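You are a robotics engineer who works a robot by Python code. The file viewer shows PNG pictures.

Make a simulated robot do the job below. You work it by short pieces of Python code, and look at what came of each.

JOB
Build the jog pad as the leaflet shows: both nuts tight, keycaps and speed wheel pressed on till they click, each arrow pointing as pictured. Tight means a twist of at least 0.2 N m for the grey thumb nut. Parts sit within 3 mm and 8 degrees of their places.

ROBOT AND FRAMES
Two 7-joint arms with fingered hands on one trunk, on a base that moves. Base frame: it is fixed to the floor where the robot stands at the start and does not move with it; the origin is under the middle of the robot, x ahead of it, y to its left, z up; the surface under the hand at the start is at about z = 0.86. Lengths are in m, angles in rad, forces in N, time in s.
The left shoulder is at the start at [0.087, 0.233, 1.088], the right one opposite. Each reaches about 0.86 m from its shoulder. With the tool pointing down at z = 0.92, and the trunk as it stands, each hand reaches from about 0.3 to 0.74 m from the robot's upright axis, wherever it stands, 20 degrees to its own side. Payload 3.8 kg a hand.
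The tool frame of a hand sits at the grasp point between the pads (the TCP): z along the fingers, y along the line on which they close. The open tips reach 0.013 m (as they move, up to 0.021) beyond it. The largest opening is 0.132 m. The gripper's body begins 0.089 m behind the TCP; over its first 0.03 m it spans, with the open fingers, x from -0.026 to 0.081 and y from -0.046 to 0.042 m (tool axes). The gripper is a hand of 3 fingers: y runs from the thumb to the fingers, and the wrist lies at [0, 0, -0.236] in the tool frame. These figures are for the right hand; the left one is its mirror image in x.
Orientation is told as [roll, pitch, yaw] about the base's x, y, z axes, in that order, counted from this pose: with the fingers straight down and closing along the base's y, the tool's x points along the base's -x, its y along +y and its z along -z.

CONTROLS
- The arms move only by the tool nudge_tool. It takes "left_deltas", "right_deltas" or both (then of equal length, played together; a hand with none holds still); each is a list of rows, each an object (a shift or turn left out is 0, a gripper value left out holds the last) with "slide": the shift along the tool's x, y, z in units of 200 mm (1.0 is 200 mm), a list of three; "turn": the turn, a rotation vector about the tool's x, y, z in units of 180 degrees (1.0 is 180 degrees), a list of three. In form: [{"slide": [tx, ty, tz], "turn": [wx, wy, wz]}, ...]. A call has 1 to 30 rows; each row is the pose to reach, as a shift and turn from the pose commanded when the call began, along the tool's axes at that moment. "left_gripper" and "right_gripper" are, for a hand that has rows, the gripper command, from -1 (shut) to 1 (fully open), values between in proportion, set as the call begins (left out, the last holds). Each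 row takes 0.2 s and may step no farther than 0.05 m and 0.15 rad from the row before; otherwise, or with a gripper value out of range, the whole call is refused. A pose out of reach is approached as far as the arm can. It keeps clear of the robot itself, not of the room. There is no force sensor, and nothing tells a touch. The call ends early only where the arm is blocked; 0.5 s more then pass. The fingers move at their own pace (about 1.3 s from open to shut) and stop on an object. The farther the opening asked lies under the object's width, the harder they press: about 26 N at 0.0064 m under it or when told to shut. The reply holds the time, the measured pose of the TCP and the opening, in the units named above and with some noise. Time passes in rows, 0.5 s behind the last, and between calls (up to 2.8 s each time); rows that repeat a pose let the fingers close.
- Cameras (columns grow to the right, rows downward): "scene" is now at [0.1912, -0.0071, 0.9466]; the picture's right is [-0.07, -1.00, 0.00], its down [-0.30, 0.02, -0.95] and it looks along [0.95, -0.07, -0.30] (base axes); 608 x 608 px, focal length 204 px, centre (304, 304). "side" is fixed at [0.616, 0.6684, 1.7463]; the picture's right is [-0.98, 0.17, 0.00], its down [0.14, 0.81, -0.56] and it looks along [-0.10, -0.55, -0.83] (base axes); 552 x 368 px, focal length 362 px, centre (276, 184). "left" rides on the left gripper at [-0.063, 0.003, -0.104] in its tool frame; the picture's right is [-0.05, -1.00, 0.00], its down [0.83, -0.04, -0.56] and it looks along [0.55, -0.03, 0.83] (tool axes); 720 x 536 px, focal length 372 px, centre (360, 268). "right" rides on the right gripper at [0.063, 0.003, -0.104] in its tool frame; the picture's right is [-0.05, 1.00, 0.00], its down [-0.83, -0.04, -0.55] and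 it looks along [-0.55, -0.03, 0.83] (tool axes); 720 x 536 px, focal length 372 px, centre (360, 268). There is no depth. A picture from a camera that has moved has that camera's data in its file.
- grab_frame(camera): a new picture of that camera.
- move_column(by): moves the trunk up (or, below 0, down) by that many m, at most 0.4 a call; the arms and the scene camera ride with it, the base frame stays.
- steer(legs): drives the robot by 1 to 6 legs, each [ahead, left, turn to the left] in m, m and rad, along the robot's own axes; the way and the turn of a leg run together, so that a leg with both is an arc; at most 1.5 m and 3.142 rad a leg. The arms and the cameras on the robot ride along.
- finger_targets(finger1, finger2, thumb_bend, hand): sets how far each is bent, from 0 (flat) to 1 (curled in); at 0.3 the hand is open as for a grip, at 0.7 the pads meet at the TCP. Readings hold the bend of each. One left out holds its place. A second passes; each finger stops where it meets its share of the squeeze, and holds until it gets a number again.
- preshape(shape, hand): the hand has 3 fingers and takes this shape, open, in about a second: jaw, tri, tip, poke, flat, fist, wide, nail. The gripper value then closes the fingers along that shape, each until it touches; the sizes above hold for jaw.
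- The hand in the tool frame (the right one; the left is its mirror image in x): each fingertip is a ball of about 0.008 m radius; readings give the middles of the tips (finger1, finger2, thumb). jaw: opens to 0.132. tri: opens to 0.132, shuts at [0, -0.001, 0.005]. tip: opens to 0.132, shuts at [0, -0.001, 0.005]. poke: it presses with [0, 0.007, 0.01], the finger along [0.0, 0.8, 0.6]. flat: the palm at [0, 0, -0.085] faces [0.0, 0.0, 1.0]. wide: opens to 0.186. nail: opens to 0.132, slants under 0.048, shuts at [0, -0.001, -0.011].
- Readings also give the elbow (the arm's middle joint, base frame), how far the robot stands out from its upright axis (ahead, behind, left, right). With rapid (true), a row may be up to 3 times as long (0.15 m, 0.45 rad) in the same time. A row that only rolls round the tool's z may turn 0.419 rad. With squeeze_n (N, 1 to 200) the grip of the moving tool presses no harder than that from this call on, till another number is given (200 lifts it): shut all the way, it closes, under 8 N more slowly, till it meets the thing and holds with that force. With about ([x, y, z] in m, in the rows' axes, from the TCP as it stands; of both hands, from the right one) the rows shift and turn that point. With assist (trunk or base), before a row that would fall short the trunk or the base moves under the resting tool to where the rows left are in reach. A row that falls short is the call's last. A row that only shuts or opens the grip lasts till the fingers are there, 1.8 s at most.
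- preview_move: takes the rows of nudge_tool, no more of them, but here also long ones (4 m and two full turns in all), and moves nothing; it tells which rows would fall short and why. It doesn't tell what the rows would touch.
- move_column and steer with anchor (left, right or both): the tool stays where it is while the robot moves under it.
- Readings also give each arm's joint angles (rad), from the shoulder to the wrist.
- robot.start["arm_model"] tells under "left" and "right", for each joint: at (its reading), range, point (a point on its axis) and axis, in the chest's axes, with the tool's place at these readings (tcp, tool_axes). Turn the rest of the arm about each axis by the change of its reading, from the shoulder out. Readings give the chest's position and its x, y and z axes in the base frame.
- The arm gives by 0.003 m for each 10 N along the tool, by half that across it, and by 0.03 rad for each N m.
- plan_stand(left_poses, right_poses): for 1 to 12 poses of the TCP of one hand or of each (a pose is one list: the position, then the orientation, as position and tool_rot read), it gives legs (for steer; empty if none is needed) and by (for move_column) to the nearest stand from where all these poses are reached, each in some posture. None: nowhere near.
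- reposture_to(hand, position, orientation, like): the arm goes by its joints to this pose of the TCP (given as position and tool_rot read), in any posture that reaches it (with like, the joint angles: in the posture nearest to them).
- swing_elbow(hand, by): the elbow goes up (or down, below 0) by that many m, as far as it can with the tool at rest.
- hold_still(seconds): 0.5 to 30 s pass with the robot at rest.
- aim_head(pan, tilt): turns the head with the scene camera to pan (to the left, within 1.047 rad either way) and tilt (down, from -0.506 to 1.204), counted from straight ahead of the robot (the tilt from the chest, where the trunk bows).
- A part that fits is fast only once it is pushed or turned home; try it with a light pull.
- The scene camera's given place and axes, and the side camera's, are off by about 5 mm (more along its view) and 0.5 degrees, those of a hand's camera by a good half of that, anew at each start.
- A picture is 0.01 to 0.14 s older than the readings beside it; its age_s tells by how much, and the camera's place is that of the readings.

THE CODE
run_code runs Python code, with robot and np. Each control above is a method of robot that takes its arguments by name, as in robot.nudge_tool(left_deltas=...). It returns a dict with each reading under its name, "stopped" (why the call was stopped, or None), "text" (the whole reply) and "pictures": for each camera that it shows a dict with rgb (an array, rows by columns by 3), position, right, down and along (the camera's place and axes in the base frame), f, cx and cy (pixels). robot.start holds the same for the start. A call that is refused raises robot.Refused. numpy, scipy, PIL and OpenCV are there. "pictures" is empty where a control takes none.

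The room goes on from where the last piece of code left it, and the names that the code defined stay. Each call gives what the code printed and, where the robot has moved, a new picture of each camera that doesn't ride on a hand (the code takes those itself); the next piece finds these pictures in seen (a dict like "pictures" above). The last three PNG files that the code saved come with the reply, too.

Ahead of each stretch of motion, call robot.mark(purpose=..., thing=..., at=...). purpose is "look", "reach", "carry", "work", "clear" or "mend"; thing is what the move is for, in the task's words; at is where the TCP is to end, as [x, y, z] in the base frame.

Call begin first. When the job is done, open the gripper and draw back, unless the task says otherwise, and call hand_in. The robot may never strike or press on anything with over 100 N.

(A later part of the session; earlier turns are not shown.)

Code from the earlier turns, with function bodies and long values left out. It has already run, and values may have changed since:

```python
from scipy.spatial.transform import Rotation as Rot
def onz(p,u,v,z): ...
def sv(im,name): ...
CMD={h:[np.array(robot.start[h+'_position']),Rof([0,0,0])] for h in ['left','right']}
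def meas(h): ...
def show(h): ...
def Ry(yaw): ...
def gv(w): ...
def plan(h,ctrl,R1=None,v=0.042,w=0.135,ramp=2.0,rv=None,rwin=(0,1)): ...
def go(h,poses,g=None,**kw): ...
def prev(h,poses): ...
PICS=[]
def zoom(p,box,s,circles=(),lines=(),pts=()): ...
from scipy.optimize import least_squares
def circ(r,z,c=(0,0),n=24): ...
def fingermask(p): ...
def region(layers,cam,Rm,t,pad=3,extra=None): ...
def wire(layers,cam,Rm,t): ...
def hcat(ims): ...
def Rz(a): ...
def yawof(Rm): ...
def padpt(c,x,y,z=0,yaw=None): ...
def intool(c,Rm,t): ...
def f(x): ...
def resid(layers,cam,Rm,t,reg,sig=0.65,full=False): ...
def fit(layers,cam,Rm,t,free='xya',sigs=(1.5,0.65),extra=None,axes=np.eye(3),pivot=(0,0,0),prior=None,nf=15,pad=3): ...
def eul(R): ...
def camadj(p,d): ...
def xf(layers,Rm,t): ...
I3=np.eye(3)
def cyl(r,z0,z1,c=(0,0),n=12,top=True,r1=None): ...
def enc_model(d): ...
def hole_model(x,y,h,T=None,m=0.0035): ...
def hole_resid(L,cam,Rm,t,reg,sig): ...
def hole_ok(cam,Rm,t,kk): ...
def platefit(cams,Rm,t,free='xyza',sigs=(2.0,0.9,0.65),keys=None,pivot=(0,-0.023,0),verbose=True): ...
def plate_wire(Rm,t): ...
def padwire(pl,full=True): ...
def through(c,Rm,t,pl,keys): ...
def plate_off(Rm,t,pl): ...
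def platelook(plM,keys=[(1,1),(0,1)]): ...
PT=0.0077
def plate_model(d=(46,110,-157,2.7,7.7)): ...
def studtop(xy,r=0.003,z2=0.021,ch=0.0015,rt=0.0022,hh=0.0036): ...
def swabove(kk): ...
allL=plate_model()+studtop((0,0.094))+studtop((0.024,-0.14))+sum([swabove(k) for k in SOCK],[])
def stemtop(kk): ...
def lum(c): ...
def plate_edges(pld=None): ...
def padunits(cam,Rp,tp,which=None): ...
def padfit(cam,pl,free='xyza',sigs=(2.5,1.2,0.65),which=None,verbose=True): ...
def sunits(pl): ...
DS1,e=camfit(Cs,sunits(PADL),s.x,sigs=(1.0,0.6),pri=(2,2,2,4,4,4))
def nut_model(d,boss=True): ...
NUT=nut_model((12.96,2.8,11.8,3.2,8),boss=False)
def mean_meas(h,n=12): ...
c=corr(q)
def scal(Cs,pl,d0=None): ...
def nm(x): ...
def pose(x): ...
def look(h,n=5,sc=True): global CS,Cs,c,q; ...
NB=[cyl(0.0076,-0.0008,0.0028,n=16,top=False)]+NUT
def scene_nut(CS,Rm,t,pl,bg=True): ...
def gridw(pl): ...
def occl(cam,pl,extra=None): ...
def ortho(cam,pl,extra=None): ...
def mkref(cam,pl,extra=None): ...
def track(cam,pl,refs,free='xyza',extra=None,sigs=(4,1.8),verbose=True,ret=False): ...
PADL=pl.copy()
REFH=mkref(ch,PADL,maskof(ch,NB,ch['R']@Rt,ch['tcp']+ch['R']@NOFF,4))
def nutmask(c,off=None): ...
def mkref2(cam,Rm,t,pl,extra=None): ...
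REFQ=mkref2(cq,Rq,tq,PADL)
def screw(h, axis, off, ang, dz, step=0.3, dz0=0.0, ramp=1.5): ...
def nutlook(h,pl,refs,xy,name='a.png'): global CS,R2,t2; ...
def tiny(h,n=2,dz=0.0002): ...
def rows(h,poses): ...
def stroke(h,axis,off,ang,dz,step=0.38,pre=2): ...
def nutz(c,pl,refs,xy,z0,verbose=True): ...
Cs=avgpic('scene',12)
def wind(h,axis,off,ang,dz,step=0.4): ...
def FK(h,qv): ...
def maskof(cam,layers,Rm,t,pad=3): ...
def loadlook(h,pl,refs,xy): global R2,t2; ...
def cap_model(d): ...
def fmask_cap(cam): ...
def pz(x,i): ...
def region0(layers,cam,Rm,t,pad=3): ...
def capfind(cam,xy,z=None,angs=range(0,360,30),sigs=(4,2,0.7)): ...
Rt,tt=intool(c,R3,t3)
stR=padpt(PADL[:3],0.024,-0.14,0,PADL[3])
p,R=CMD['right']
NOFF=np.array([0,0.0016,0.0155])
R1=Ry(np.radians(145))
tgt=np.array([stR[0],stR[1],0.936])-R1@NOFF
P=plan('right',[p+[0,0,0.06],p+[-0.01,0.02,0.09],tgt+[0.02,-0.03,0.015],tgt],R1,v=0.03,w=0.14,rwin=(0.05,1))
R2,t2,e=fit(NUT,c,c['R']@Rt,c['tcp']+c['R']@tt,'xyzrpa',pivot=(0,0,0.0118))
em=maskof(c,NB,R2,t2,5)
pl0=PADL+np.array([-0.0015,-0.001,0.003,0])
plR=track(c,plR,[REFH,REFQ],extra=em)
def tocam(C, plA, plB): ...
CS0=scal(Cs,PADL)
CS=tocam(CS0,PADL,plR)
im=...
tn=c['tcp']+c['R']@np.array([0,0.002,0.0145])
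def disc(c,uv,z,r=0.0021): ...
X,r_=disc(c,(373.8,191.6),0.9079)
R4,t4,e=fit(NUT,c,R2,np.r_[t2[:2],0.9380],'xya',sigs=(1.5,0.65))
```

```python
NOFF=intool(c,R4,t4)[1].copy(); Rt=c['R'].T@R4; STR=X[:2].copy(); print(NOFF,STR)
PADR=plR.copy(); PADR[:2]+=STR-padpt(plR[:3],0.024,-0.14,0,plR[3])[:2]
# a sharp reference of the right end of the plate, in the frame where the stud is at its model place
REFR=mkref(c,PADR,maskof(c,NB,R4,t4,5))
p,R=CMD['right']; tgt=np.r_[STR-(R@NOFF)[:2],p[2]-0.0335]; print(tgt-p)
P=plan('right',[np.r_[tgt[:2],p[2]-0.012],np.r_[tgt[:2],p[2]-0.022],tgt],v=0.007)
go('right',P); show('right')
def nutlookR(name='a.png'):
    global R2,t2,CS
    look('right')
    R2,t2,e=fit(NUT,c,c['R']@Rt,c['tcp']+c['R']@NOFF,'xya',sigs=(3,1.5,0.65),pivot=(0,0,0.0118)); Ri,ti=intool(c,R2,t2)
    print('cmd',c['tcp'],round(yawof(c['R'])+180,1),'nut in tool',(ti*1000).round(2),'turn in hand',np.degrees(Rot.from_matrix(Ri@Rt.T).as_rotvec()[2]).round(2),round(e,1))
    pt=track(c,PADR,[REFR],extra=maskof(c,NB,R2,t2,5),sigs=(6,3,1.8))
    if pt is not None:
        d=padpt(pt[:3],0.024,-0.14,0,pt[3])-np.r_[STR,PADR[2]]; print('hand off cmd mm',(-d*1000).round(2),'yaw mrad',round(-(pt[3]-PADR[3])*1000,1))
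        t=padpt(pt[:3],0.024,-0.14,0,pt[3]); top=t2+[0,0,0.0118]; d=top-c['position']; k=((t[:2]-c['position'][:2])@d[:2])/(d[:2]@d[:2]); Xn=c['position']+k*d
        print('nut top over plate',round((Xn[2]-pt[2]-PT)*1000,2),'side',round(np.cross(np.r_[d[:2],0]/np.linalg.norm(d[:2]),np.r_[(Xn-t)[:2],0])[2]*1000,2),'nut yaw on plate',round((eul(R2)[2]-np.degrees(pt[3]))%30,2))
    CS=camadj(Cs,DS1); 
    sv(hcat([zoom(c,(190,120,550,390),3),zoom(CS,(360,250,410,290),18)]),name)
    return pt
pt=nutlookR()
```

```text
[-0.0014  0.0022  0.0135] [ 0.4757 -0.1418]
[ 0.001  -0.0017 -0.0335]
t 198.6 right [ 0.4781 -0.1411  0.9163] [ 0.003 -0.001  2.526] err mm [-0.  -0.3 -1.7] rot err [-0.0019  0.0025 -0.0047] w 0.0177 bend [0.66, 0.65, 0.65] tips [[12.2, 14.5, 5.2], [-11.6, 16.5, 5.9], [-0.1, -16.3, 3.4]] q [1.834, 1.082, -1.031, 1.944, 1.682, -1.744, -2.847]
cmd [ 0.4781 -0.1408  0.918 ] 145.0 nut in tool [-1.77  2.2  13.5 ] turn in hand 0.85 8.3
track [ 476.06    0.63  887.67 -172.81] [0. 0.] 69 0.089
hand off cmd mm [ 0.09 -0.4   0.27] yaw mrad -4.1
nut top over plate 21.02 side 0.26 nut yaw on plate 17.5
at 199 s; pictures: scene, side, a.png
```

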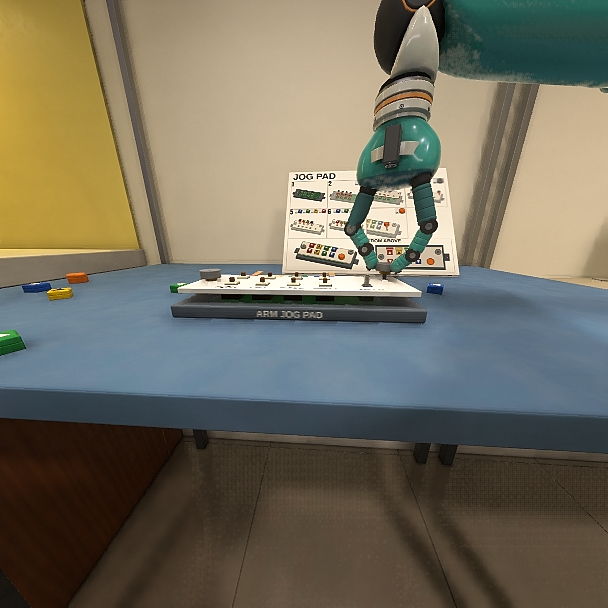

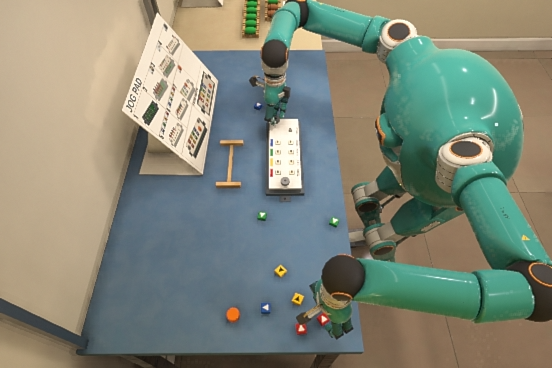

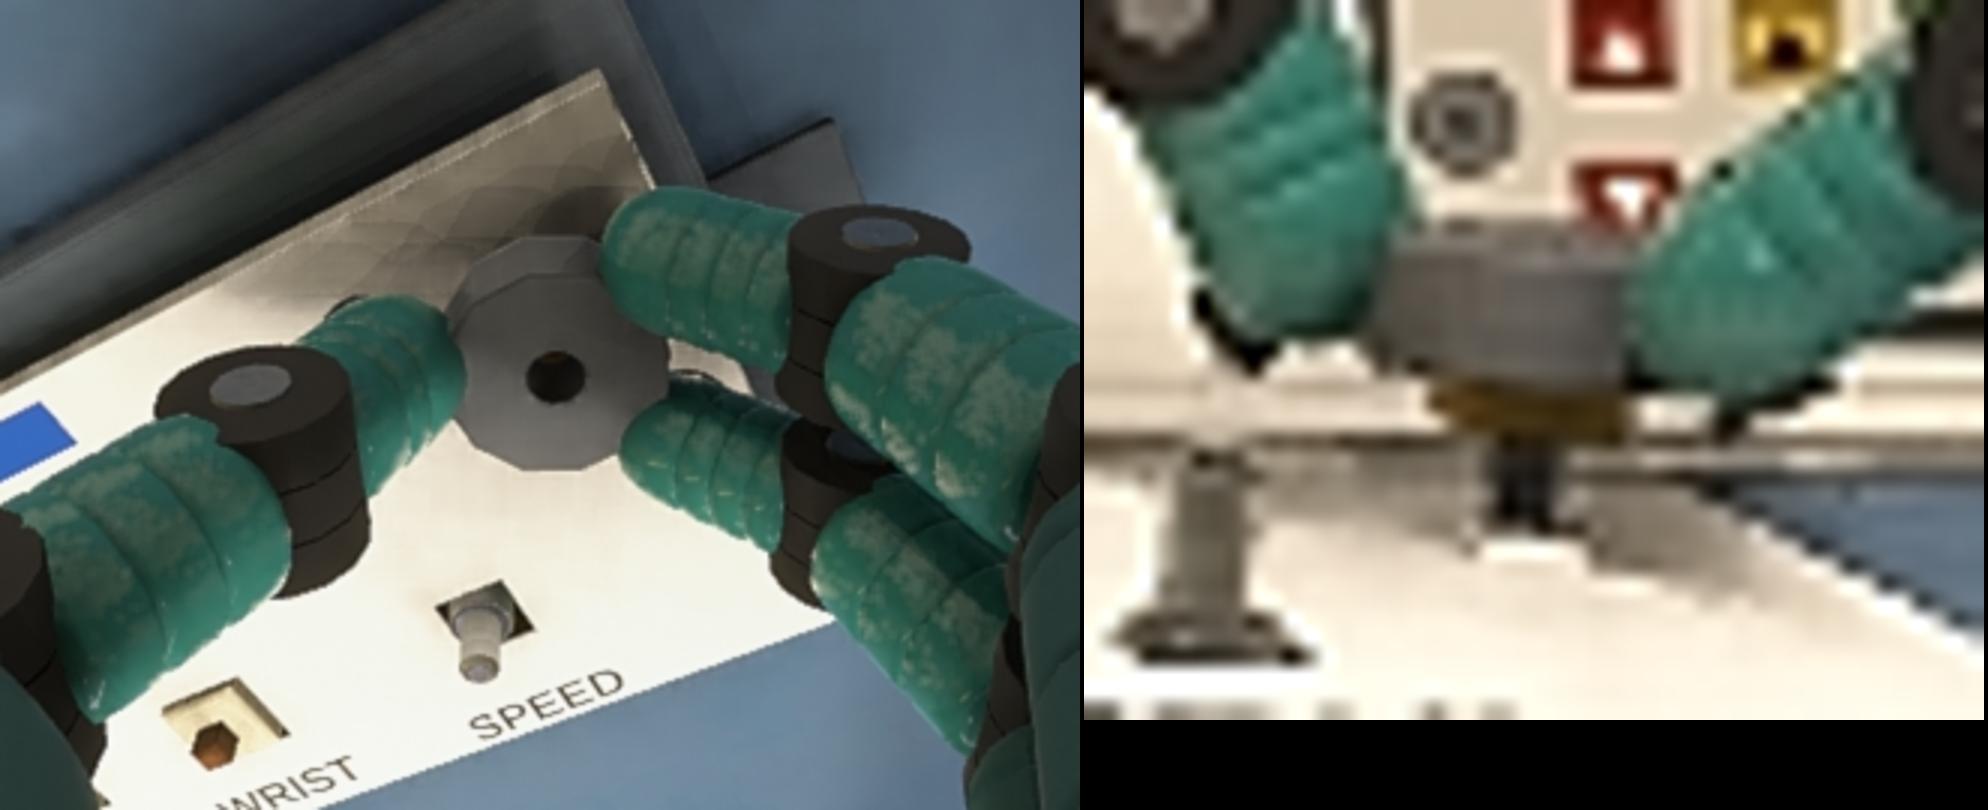

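```python
p,R=CMD['right']; NOFF=np.array([-0.0013,0.0021,0.0135]); AXR=STR+[0,0.0001]
P0=[(p+[0,0,-0.0012],R),(p+[0,0,-0.0026],Rz(-0.02)@R)]
sav=[CMD['right'][0].copy(),CMD['right'][1].copy()]; CMD['right']=[P0[-1][0],P0[-1][1]]
P=P0+screw('right',AXR,NOFF,-np.radians(320),-0.0011,step=0.33,dz0=-0.001); CMD['right']=sav
print(len(P),prev('right',P))
robot.mark(purpose='work',thing='grey thumb nut (right)',at=P[-1][0].tolist())
go('right',P); show('right'); pt=nutlookR()
```

```text
21 every row is in reach
right fingertips at the last pose, as now bent (base frame): [[0.489, -0.153, 0.907], [0.466, -0.157, 0.907], [0.475, -0.123, 0.909]]
t 203.2 right [ 0.475  -0.1389  0.9124] [-0.002 -0.002 -3.076] err mm [-1.9  0.6 -0.9] rot err [ 0.0019  0.0021 -0.0017] w 0.0172 bend [0.66, 0.65, 0.65] tips [[11.7, 14.9, 4.3], [-11.6, 16.5, 5.9], [-0.2, -16.0, 3.5]] q [2.047, 1.15, -1.316, 1.96, 1.777, -1.562, 2.737]
cmd [ 0.4769 -0.1395  0.9133] 183.9 nut in tool [-1.85  2.02 13.5 ] turn in hand 0.22 6.1
track [ 477.24   -0.19  887.92 -179.15] [0. 0.] 39 0.13
hand off cmd mm [-0.19  0.42  0.02] yaw mrad 2.2
nut top over plate 17.15 side -0.63 nut yaw on plate 27.36
at 203 s; pictures: scene, side, a.png
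```

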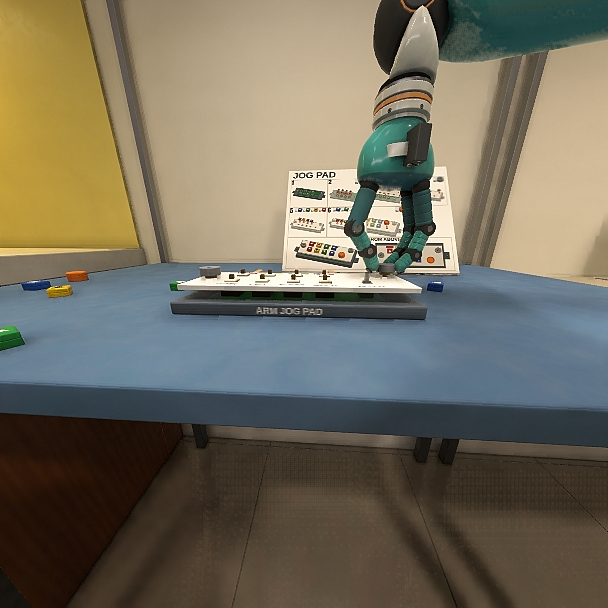

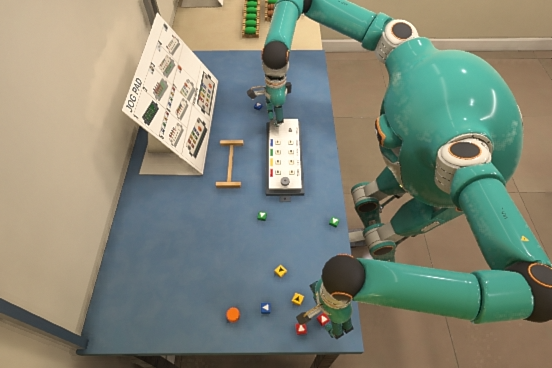

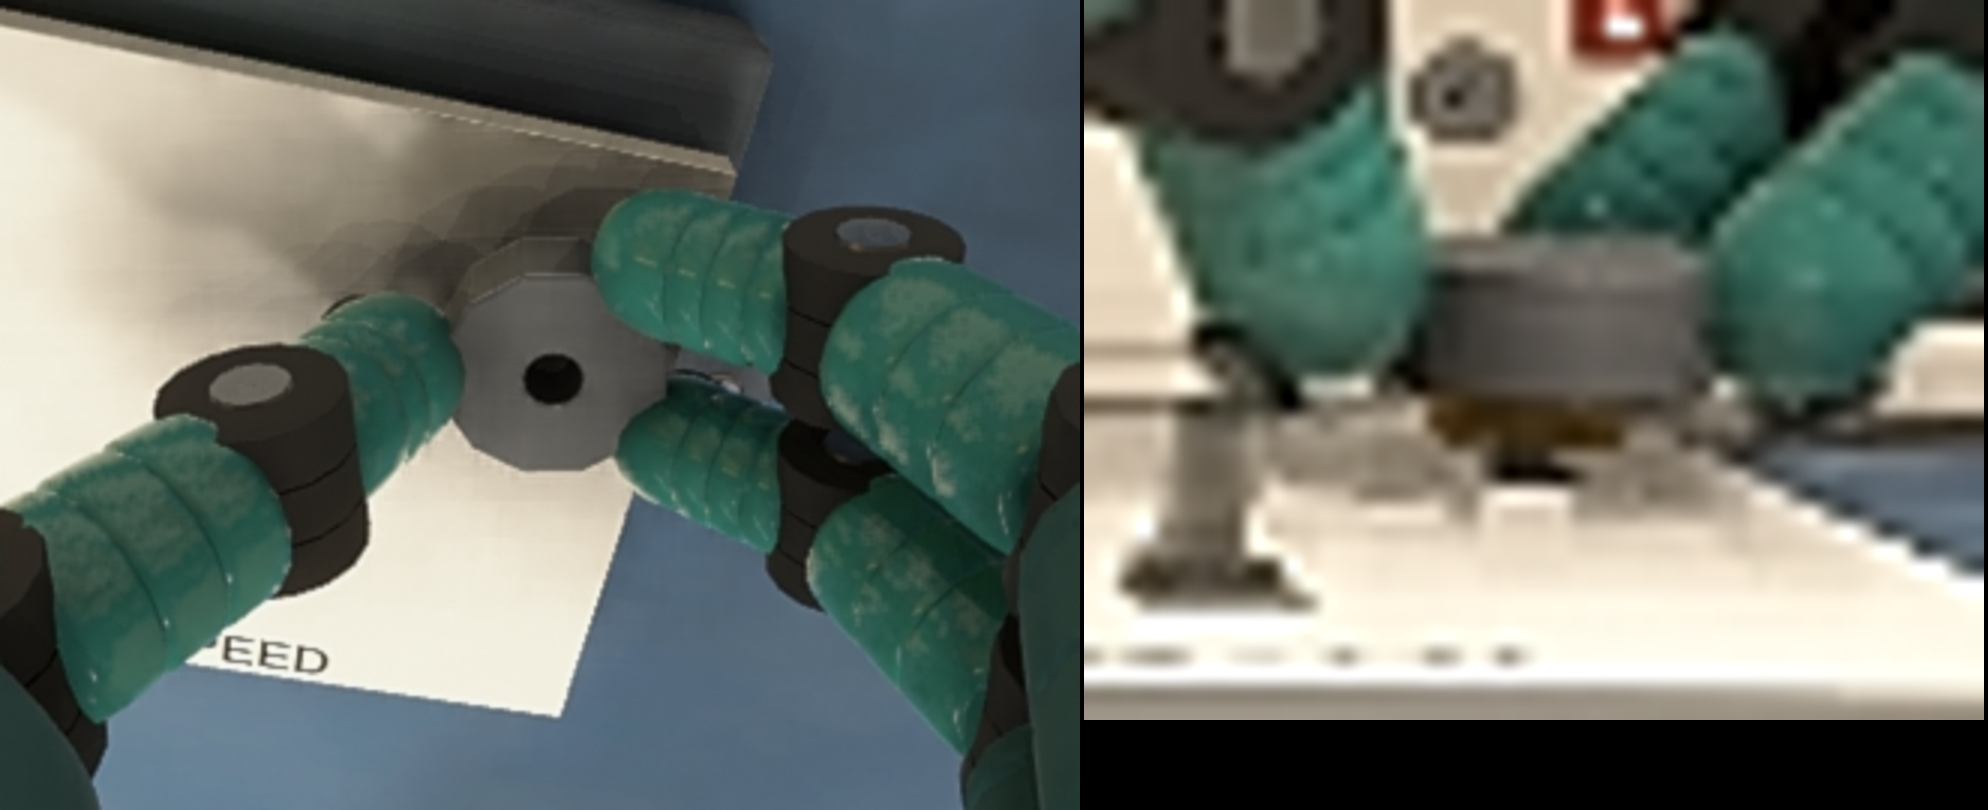

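```python
NOFF=np.array([-0.0003,0.0016,0.0135])
for k in range(2):
    P=wind('right',AXR,NOFF,np.radians(324 if k==0 else 330),0.0)
    robot.mark(purpose='work',thing='grey thumb nut (right)',at=P[-1][0].tolist())
    r=go('right',P,g=gv(0.028)); show('right'); pt=nutlookR()
    if r.get('stopped') or intool(c,R2,t2)[1][0]<-0.003: break
    P=stroke('right',AXR,NOFF,-np.radians(330),-0.00113)
    r=go('right',P,g=gv(0.014),squeeze_n=16); show('right'); pt=nutlookR()
    if r.get('stopped'): break
```

```text
t 207.3 right [ 0.4763 -0.1414  0.913 ] [0.002 0.    2.578] err mm [-0.5 -0.9 -0.3] rot err [-0.0017  0.0011 -0.0025] w 0.0276 bend [0.62, 0.61, 0.61] tips [[12.6, 22.2, 6.3], [-12.4, 21.8, 4.8], [0.3, -23.0, 3.8]] q [1.85, 1.094, -1.056, 1.958, 1.688, -1.724, -2.892]
cmd [ 0.4768 -0.1405  0.9133] 147.9 nut in tool [-1.89  0.9  13.5 ] turn in hand -5.0 9.6
track [ 476.6     1.03  888.84 -175.56] [0. 0.] 61 0.116
hand off cmd mm [-0.06 -0.8  -0.9 ] yaw mrad -1.4
nut top over plate 17.23 side -0.08 nut yaw on plate 26.36
t 211.5 right [ 0.4753 -0.1396  0.9105] [-0.002 -0.002  3.101] err mm [-0.8  0.5 -1.7] rot err [ 0.0021  0.0019 -0.0031] w 0.0188 bend [0.66, 0.66, 0.64] tips [[11.4, 14.0, 3.7], [-11.6, 14.5, 4.3], [0.0, -16.9, 2.8]] q [2.049, 1.155, -1.325, 1.965, 1.778, -1.552, 2.84]
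cmd [ 0.4761 -0.1401  0.9122] 177.9 nut in tool [-1.62  1.38 13.5 ] turn in hand -9.0 6.5
track [ 476.81    0.34  887.91 -180.21] [0. 0.] 40 0.134
hand off cmd mm [ 0.39 -0.11  0.03] yaw mrad 3.3
nut top over plate 16.45 side -0.23 nut yaw on plate 0.63
t 215.5 right [ 0.4765 -0.1394  0.9111] [0.003 0.001 2.582] err mm [-0.3  1.1 -1.1] rot err [-0.0031  0.0007  0.0015] w 0.0275 bend [0.62, 0.61, 0.62] tips [[12.8, 21.9, 4.2], [-12.3, 22.0, 5.5], [0.3, -23.1, 4.2]] q [1.848, 1.091, -1.056, 1.957, 1.686, -1.724, -2.896]
cmd [ 0.4768 -0.1405  0.9122] 147.9 nut in tool [-1.01  1.29 13.5 ] turn in hand -9.35 9.6
track [ 475.62    0.65  887.62 -167.99] [0. 0.] 53 0.097
hand off cmd mm [-0.16 -0.41  0.32] yaw mrad -8.9
nut top over plate 16.33 side 0.03 nut yaw on plate 0.23
t 219.6 right [ 0.4745 -0.1386  0.9103] [ 0.003 -0.005  3.103] err mm [-1.6  1.5 -0.7] rot err [-0.0028  0.0051 -0.0011] w 0.0184 bend [0.66, 0.66, 0.65] tips [[11.8, 14.5, 5.1], [-12.3, 16.1, 5.7], [0.0, -16.8, 2.8]] q [2.037, 1.148, -1.314, 1.963, 1.77, -1.56, 2.841]
cmd [ 0.4761 -0.1401  0.911 ] 177.9 nut in tool [-1.57  1.64 13.5 ] turn in hand 11.72 6.6
track [ 477.11   -0.36  888.8  -178.1 ] [0. 0.] 37 0.13
hand off cmd mm [-0.21  0.59 -0.87] yaw mrad 1.2
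nut top over plate 15.41 side -0.66 nut yaw on plate 9.8
at 220 s; pictures: scene, side, a.png
```

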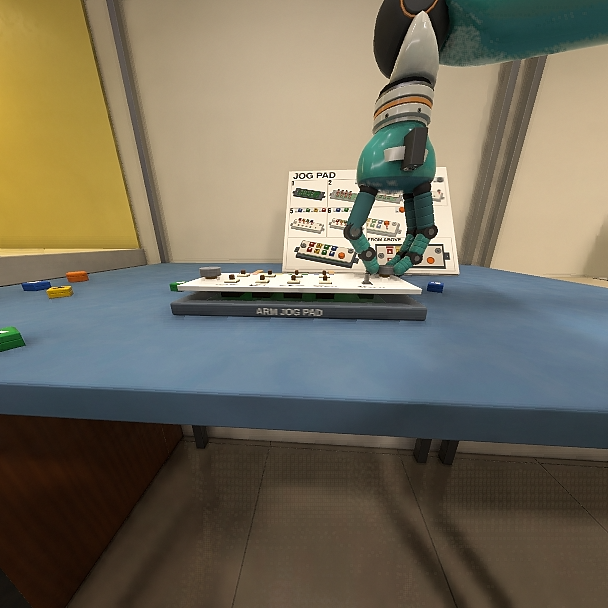

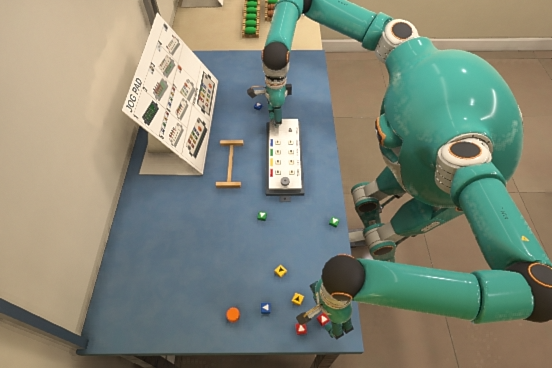

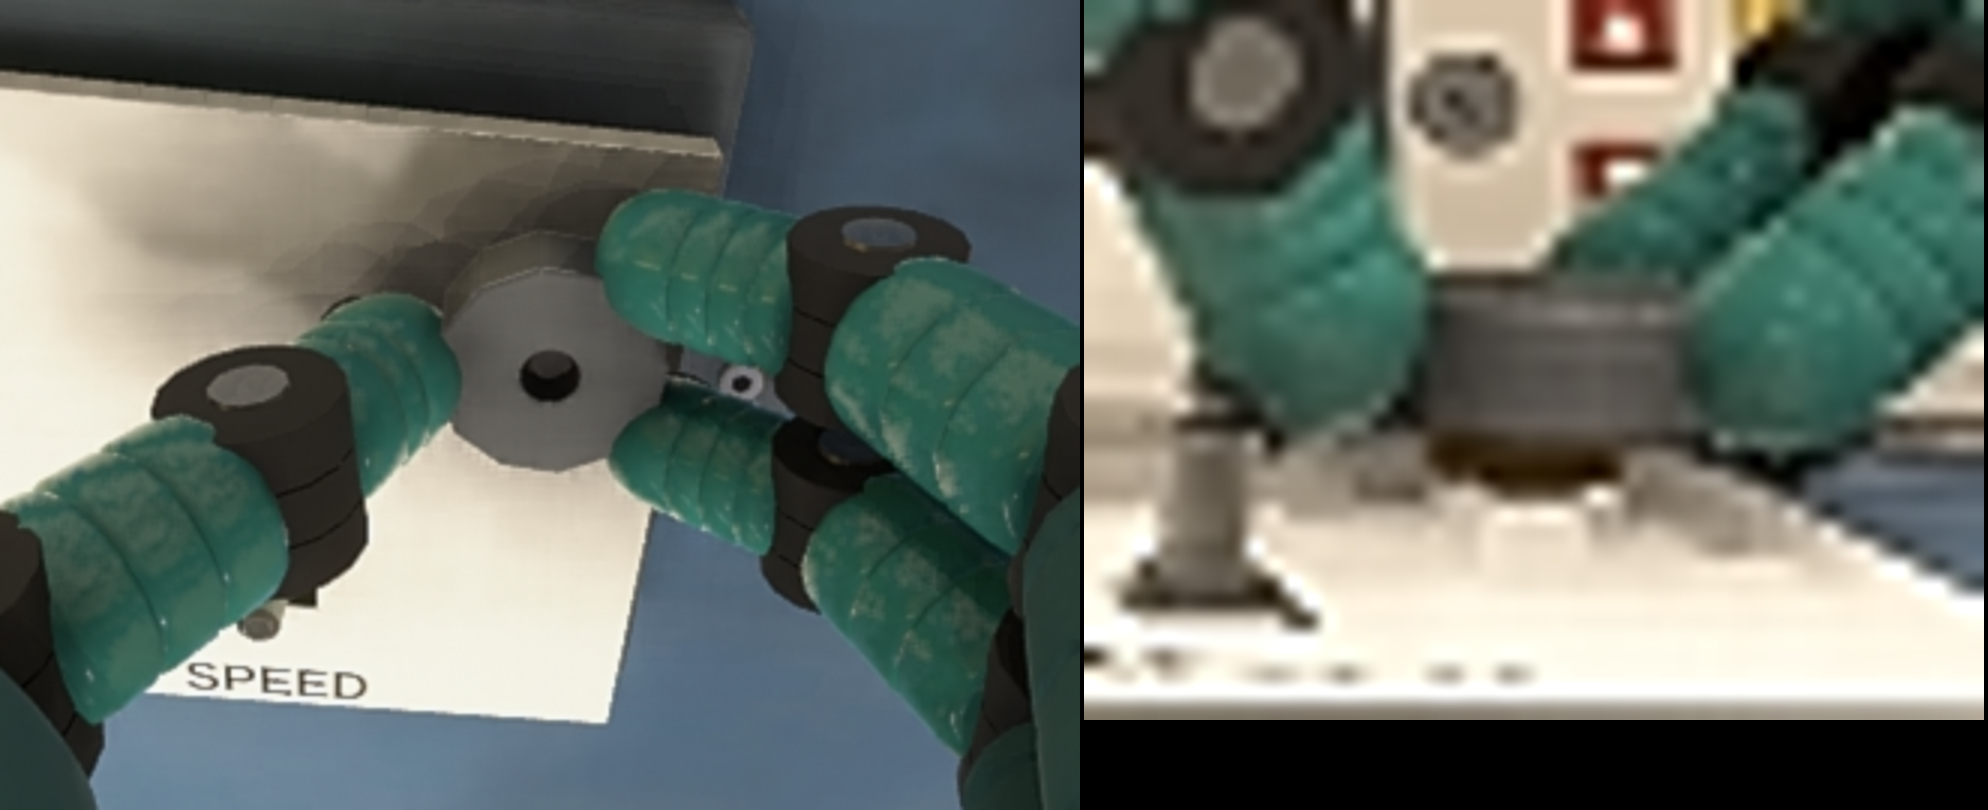

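```python
def windalign(h,nutyaw,target):
    # yaw (deg) nearest to target with the fingers on the flats
    ph=(nutyaw+15)%30; return ph+30*round((target-ph)/30)
yw=yawof(CMD['right'][1])+180-360; y1=windalign('right',eul(R2)[2],138); print(yw,y1)
y1=min(y1,148)
P=wind('right',AXR,NOFF,np.radians(y1-yw),0.0)
robot.mark(purpose='work',thing='grey thumb nut (right)',at=P[-1][0].tolist())
r=go('right',P,g=gv(0.028)); pt=nutlookR()
P=stroke('right',AXR,NOFF,-np.radians(y1+183),-0.0009,pre=3)
r=go('right',P,g=gv(0.014),squeeze_n=16); show('right'); pt=nutlookR()
qLf=[p_ for p_ in PICS if p_['hand']=='left'][-2]
sv(hcat([zoom(qLf,(335,230,365,262),24),zoom(c,(359,228,389,260),24)]),'b.png')
```

```text
-182.1459155902616 134.6
cmd [ 0.4771 -0.1408  0.911 ] 134.6 nut in tool [-1.7   1.43 13.5 ] turn in hand -2.43 8.2
track [ 475.86    1.2   886.98 -176.83] [0. 0.] 45 0.087
hand off cmd mm [ 0.86 -0.97  0.96] yaw mrad -0.1
nut top over plate 14.96 side -0.17 nut yaw on plate 10.63
t 228.0 right [ 0.4759 -0.1399  0.9083] [-0.001 -0.006  3.091] err mm [-0.2  0.2 -1.8] rot err [0.0013 0.0059 0.0018] w 0.0175 bend [0.67, 0.65, 0.65] tips [[12.4, 14.3, 4.2], [-12.0, 16.1, 5.0], [0.2, -16.5, 3.0]] q [2.021, 1.145, -1.312, 1.96, 1.763, -1.555, 2.852]
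cmd [ 0.4761 -0.1401  0.9101] 177.0 nut in tool [-2.19  1.4  13.5 ] turn in hand -7.15 6.8
track [ 476.61    0.    888.44 -179.69] [0. 0.] 38 0.139
hand off cmd mm [ 0.51  0.23 -0.5 ] yaw mrad 2.8
nut top over plate 14.66 side -0.56 nut yaw on plate 27.9
at 228 s; pictures: scene, side, a.png, b.png
```

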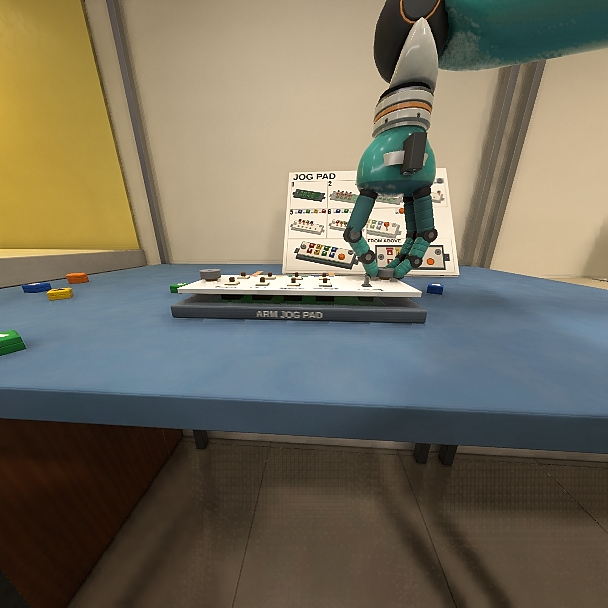

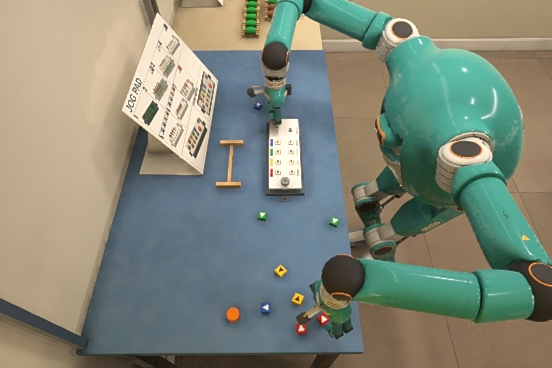

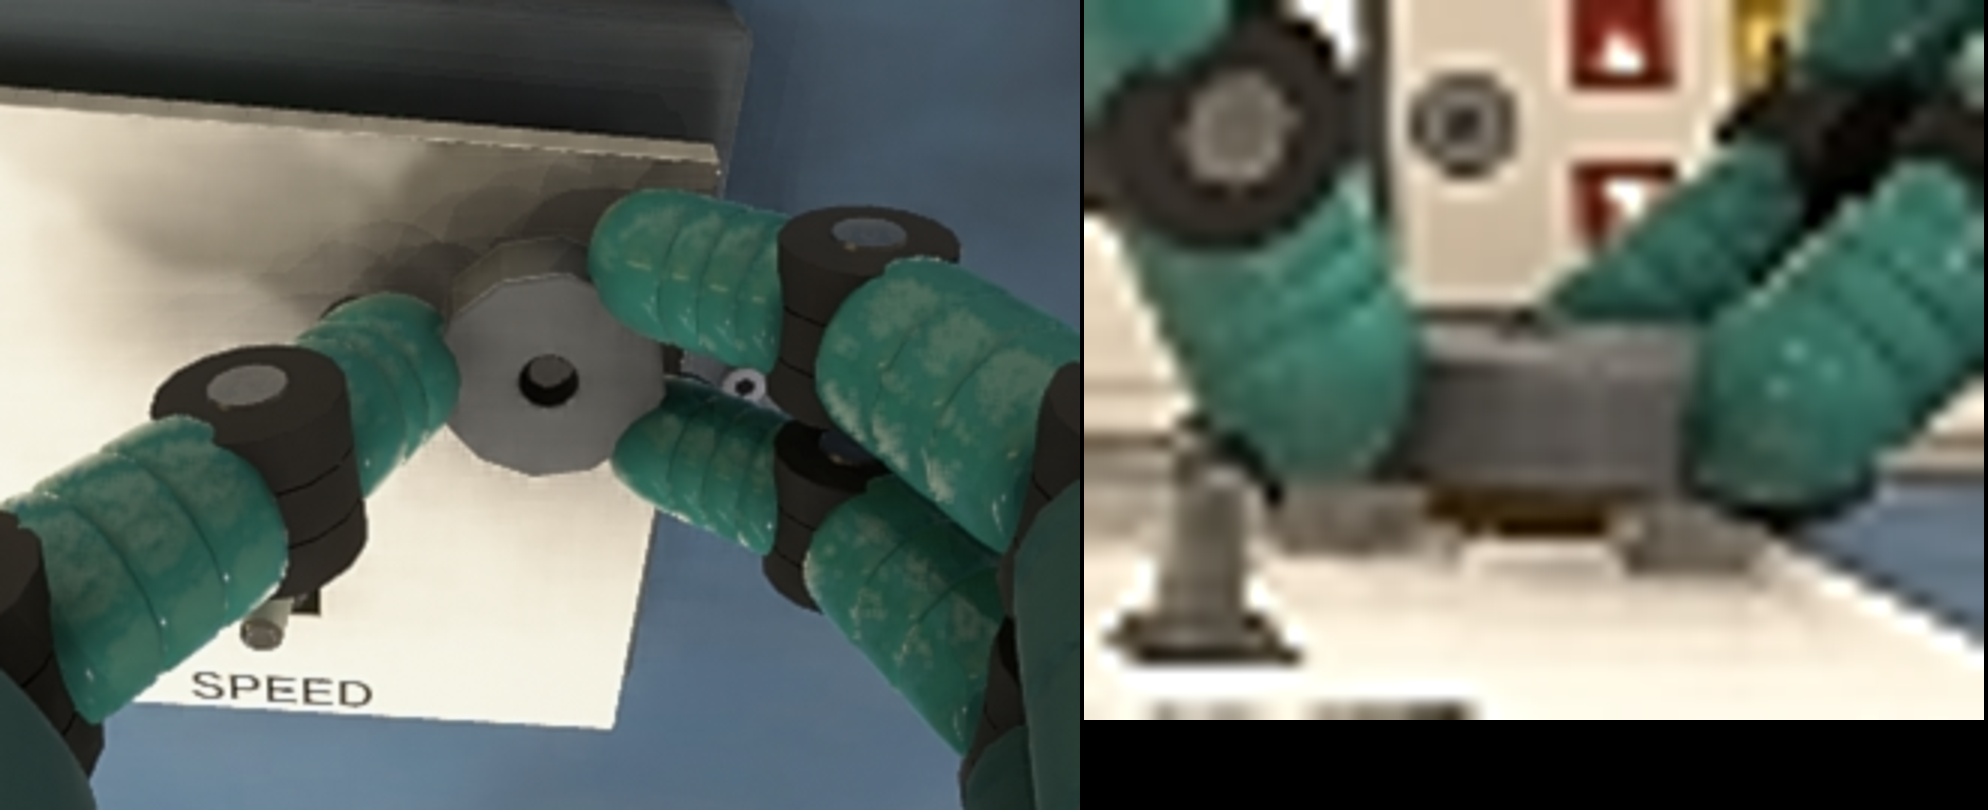

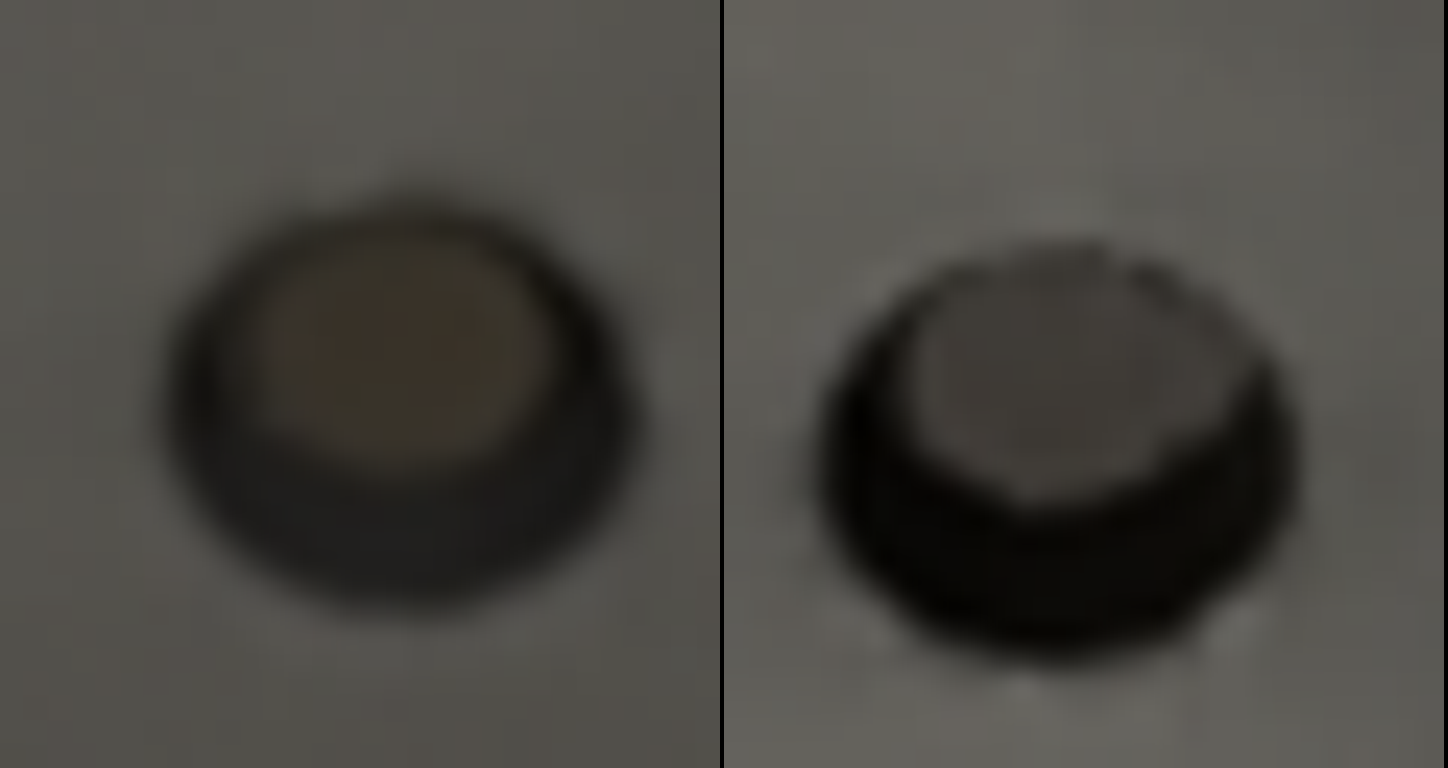

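```python
yw=yawof(CMD['right'][1])+180-360; y1=windalign('right',eul(R2)[2],133); print(yw,y1)
P=wind('right',AXR,NOFF,np.radians(y1-yw),0.0002)
robot.mark(purpose='work',thing='grey thumb nut (right)',at=P[-1][0].tolist())
r=go('right',P,g=gv(0.028)); pt=nutlookR()
im0=zoom(c,(359,228,389,260),20)
P=stroke('right',AXR,NOFF,-np.radians(150),-0.0004,pre=3,step=0.3)
r=go('right',P,g=gv(0.010),squeeze_n=200); show('right'); pt=nutlookR()
sv(hcat([zoom(qLf,(335,230,365,262),20),im0,zoom(c,(359,228,389,260),20)]),'b.png')
```

```text
-183.00000000000009 122.6
cmd [ 0.4772 -0.1411  0.9103] 122.6 nut in tool [-1.75  2.23 13.5 ] turn in hand -1.27 10.3
track [ 476.21    0.67  887.14 -184.26] [0. 0.] 25 0.085
hand off cmd mm [ 1.57 -0.45  0.8 ] yaw mrad 7.3
nut top over plate 14.32 side -0.52 nut yaw on plate 27.86
t 234.9 right [ 0.4741 -0.1423  0.9083] [-0.004  0.002 -0.485] err mm [-0.6  0.7 -1.6] rot err [-0.0026  0.0036 -0.0068] w 0.0163 bend [0.66, 0.66, 0.65] tips [[12.1, 14.5, 5.0], [-11.9, 15.4, 5.6], [-1.1, -15.5, 2.4]] q [1.922, 1.133, -1.166, 1.969, 1.723, -1.646, 0.159]
cmd [ 0.4747 -0.143   0.9099] 332.6 nut in tool [-0.8   1.61 13.5 ] turn in hand -1.27 7.1
track [ 476.8     0.06  887.76 -174.4 ] [0. 0.] 16 0.169
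hand off cmd mm [-0.43  0.18  0.18] yaw mrad -2.5
nut top over plate 12.77 side 0.06 nut yaw on plate 27.29
at 235 s; pictures: scene, side, a.png, b.png
```

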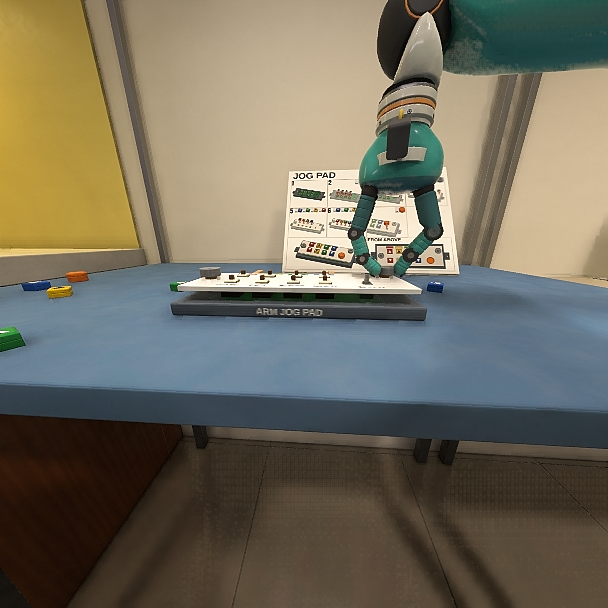

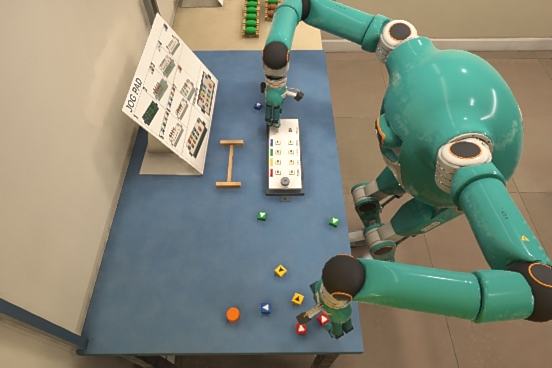

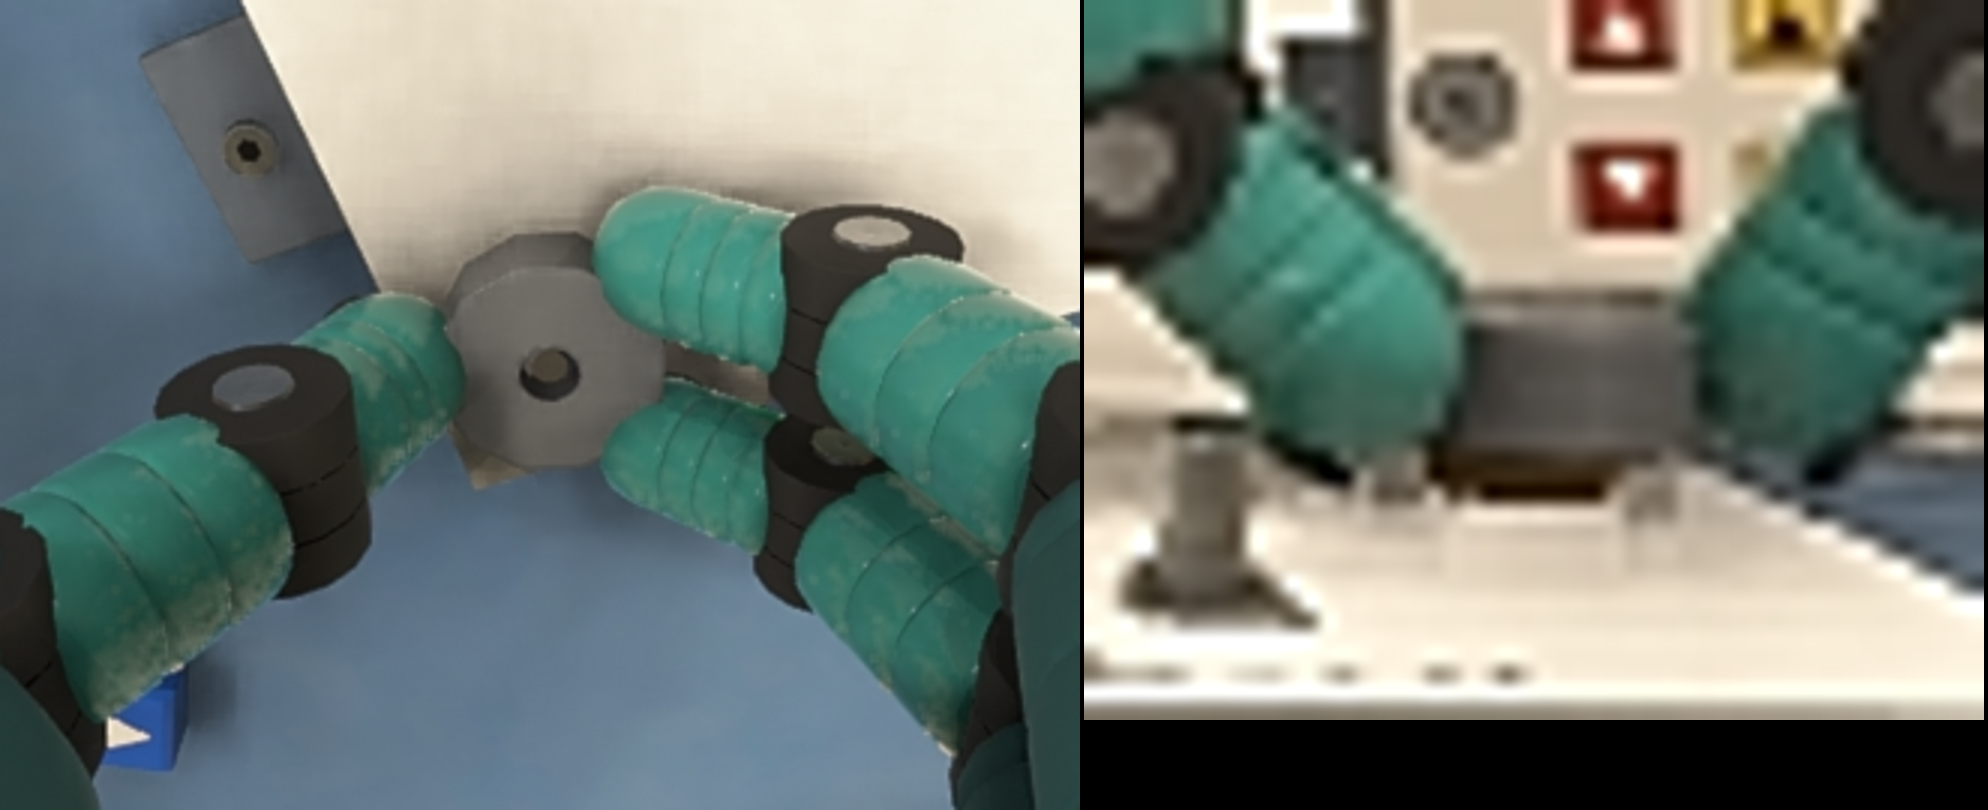

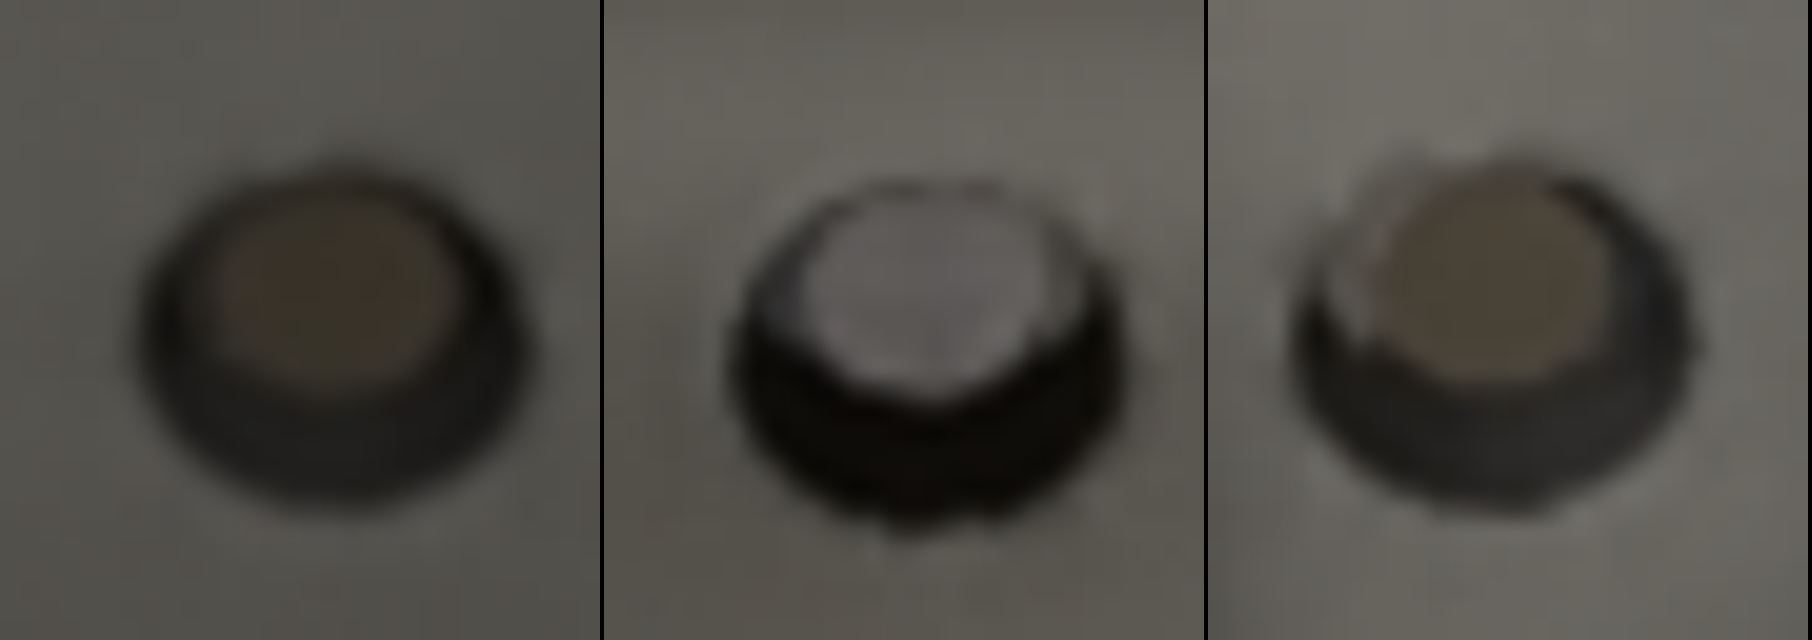

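```python
def tih(): return np.degrees(Rot.from_matrix(intool(c,R2,t2)[0]@Rt.T).as_rotvec()[2])
a0=tih()
for k in range(3):
    P=screw('right',AXR,NOFF,-np.radians(50),-0.00013,step=0.22)
    r=go('right',P); show('right'); pt=nutlookR()
    e=Rot.from_matrix(meas('right')[1]@CMD['right'][1].T).as_rotvec()[2]
    if r.get('stopped') or e>0.004 or abs(tih()-a0)>6: break
    a0=tih()
```

```text
t 236.4 right [ 0.4733 -0.1413  0.9092] [ 0.     0.002 -1.348] err mm [-0.8  0.5 -0.6] rot err [0.002  0.0004 0.0029] w 0.0163 bend [0.66, 0.66, 0.65] tips [[12.1, 14.5, 5.1], [-11.9, 15.4, 5.6], [-1.1, -15.5, 2.4]] q [1.93, 1.134, -1.196, 1.974, 1.724, -1.62, 1.023]
cmd [ 0.4741 -0.1418  0.9098] 282.6 nut in tool [-1.    1.27 13.5 ] turn in hand -0.38 7.2
track [ 479.43   -0.46  887.89 -199.44] [0. 0.] 17 0.212
hand off cmd mm [0.5  0.63 0.05] yaw mrad 22.5
nut top over plate 12.69 side 0.32 nut yaw on plate 7.83
t 238.0 right [ 0.4741 -0.1399  0.9083] [-0.002 -0.001 -2.212] err mm [-0.5  0.6 -1.4] rot err [0.0004 0.0022 0.0115] w 0.0163 bend [0.67, 0.66, 0.65] tips [[12.1, 14.5, 5.1], [-11.9, 15.4, 5.6], [-1.1, -15.5, 2.4]] q [2.0, 1.147, -1.269, 1.97, 1.756, -1.581, 1.881]
cmd [ 0.4746 -0.1405  0.9097] 232.6 nut in tool [-1.74  1.67 13.5 ] turn in hand -8.22 7.5
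track [ 477.9    -0.54  887.5  -192.01] [0. 0.] 33 0.148
hand off cmd mm [0.98 0.74 0.44] yaw mrad 15.1
nut top over plate 13.09 side 0.33 nut yaw on plate 25.2
at 238 s; pictures: scene, side, a.png
```

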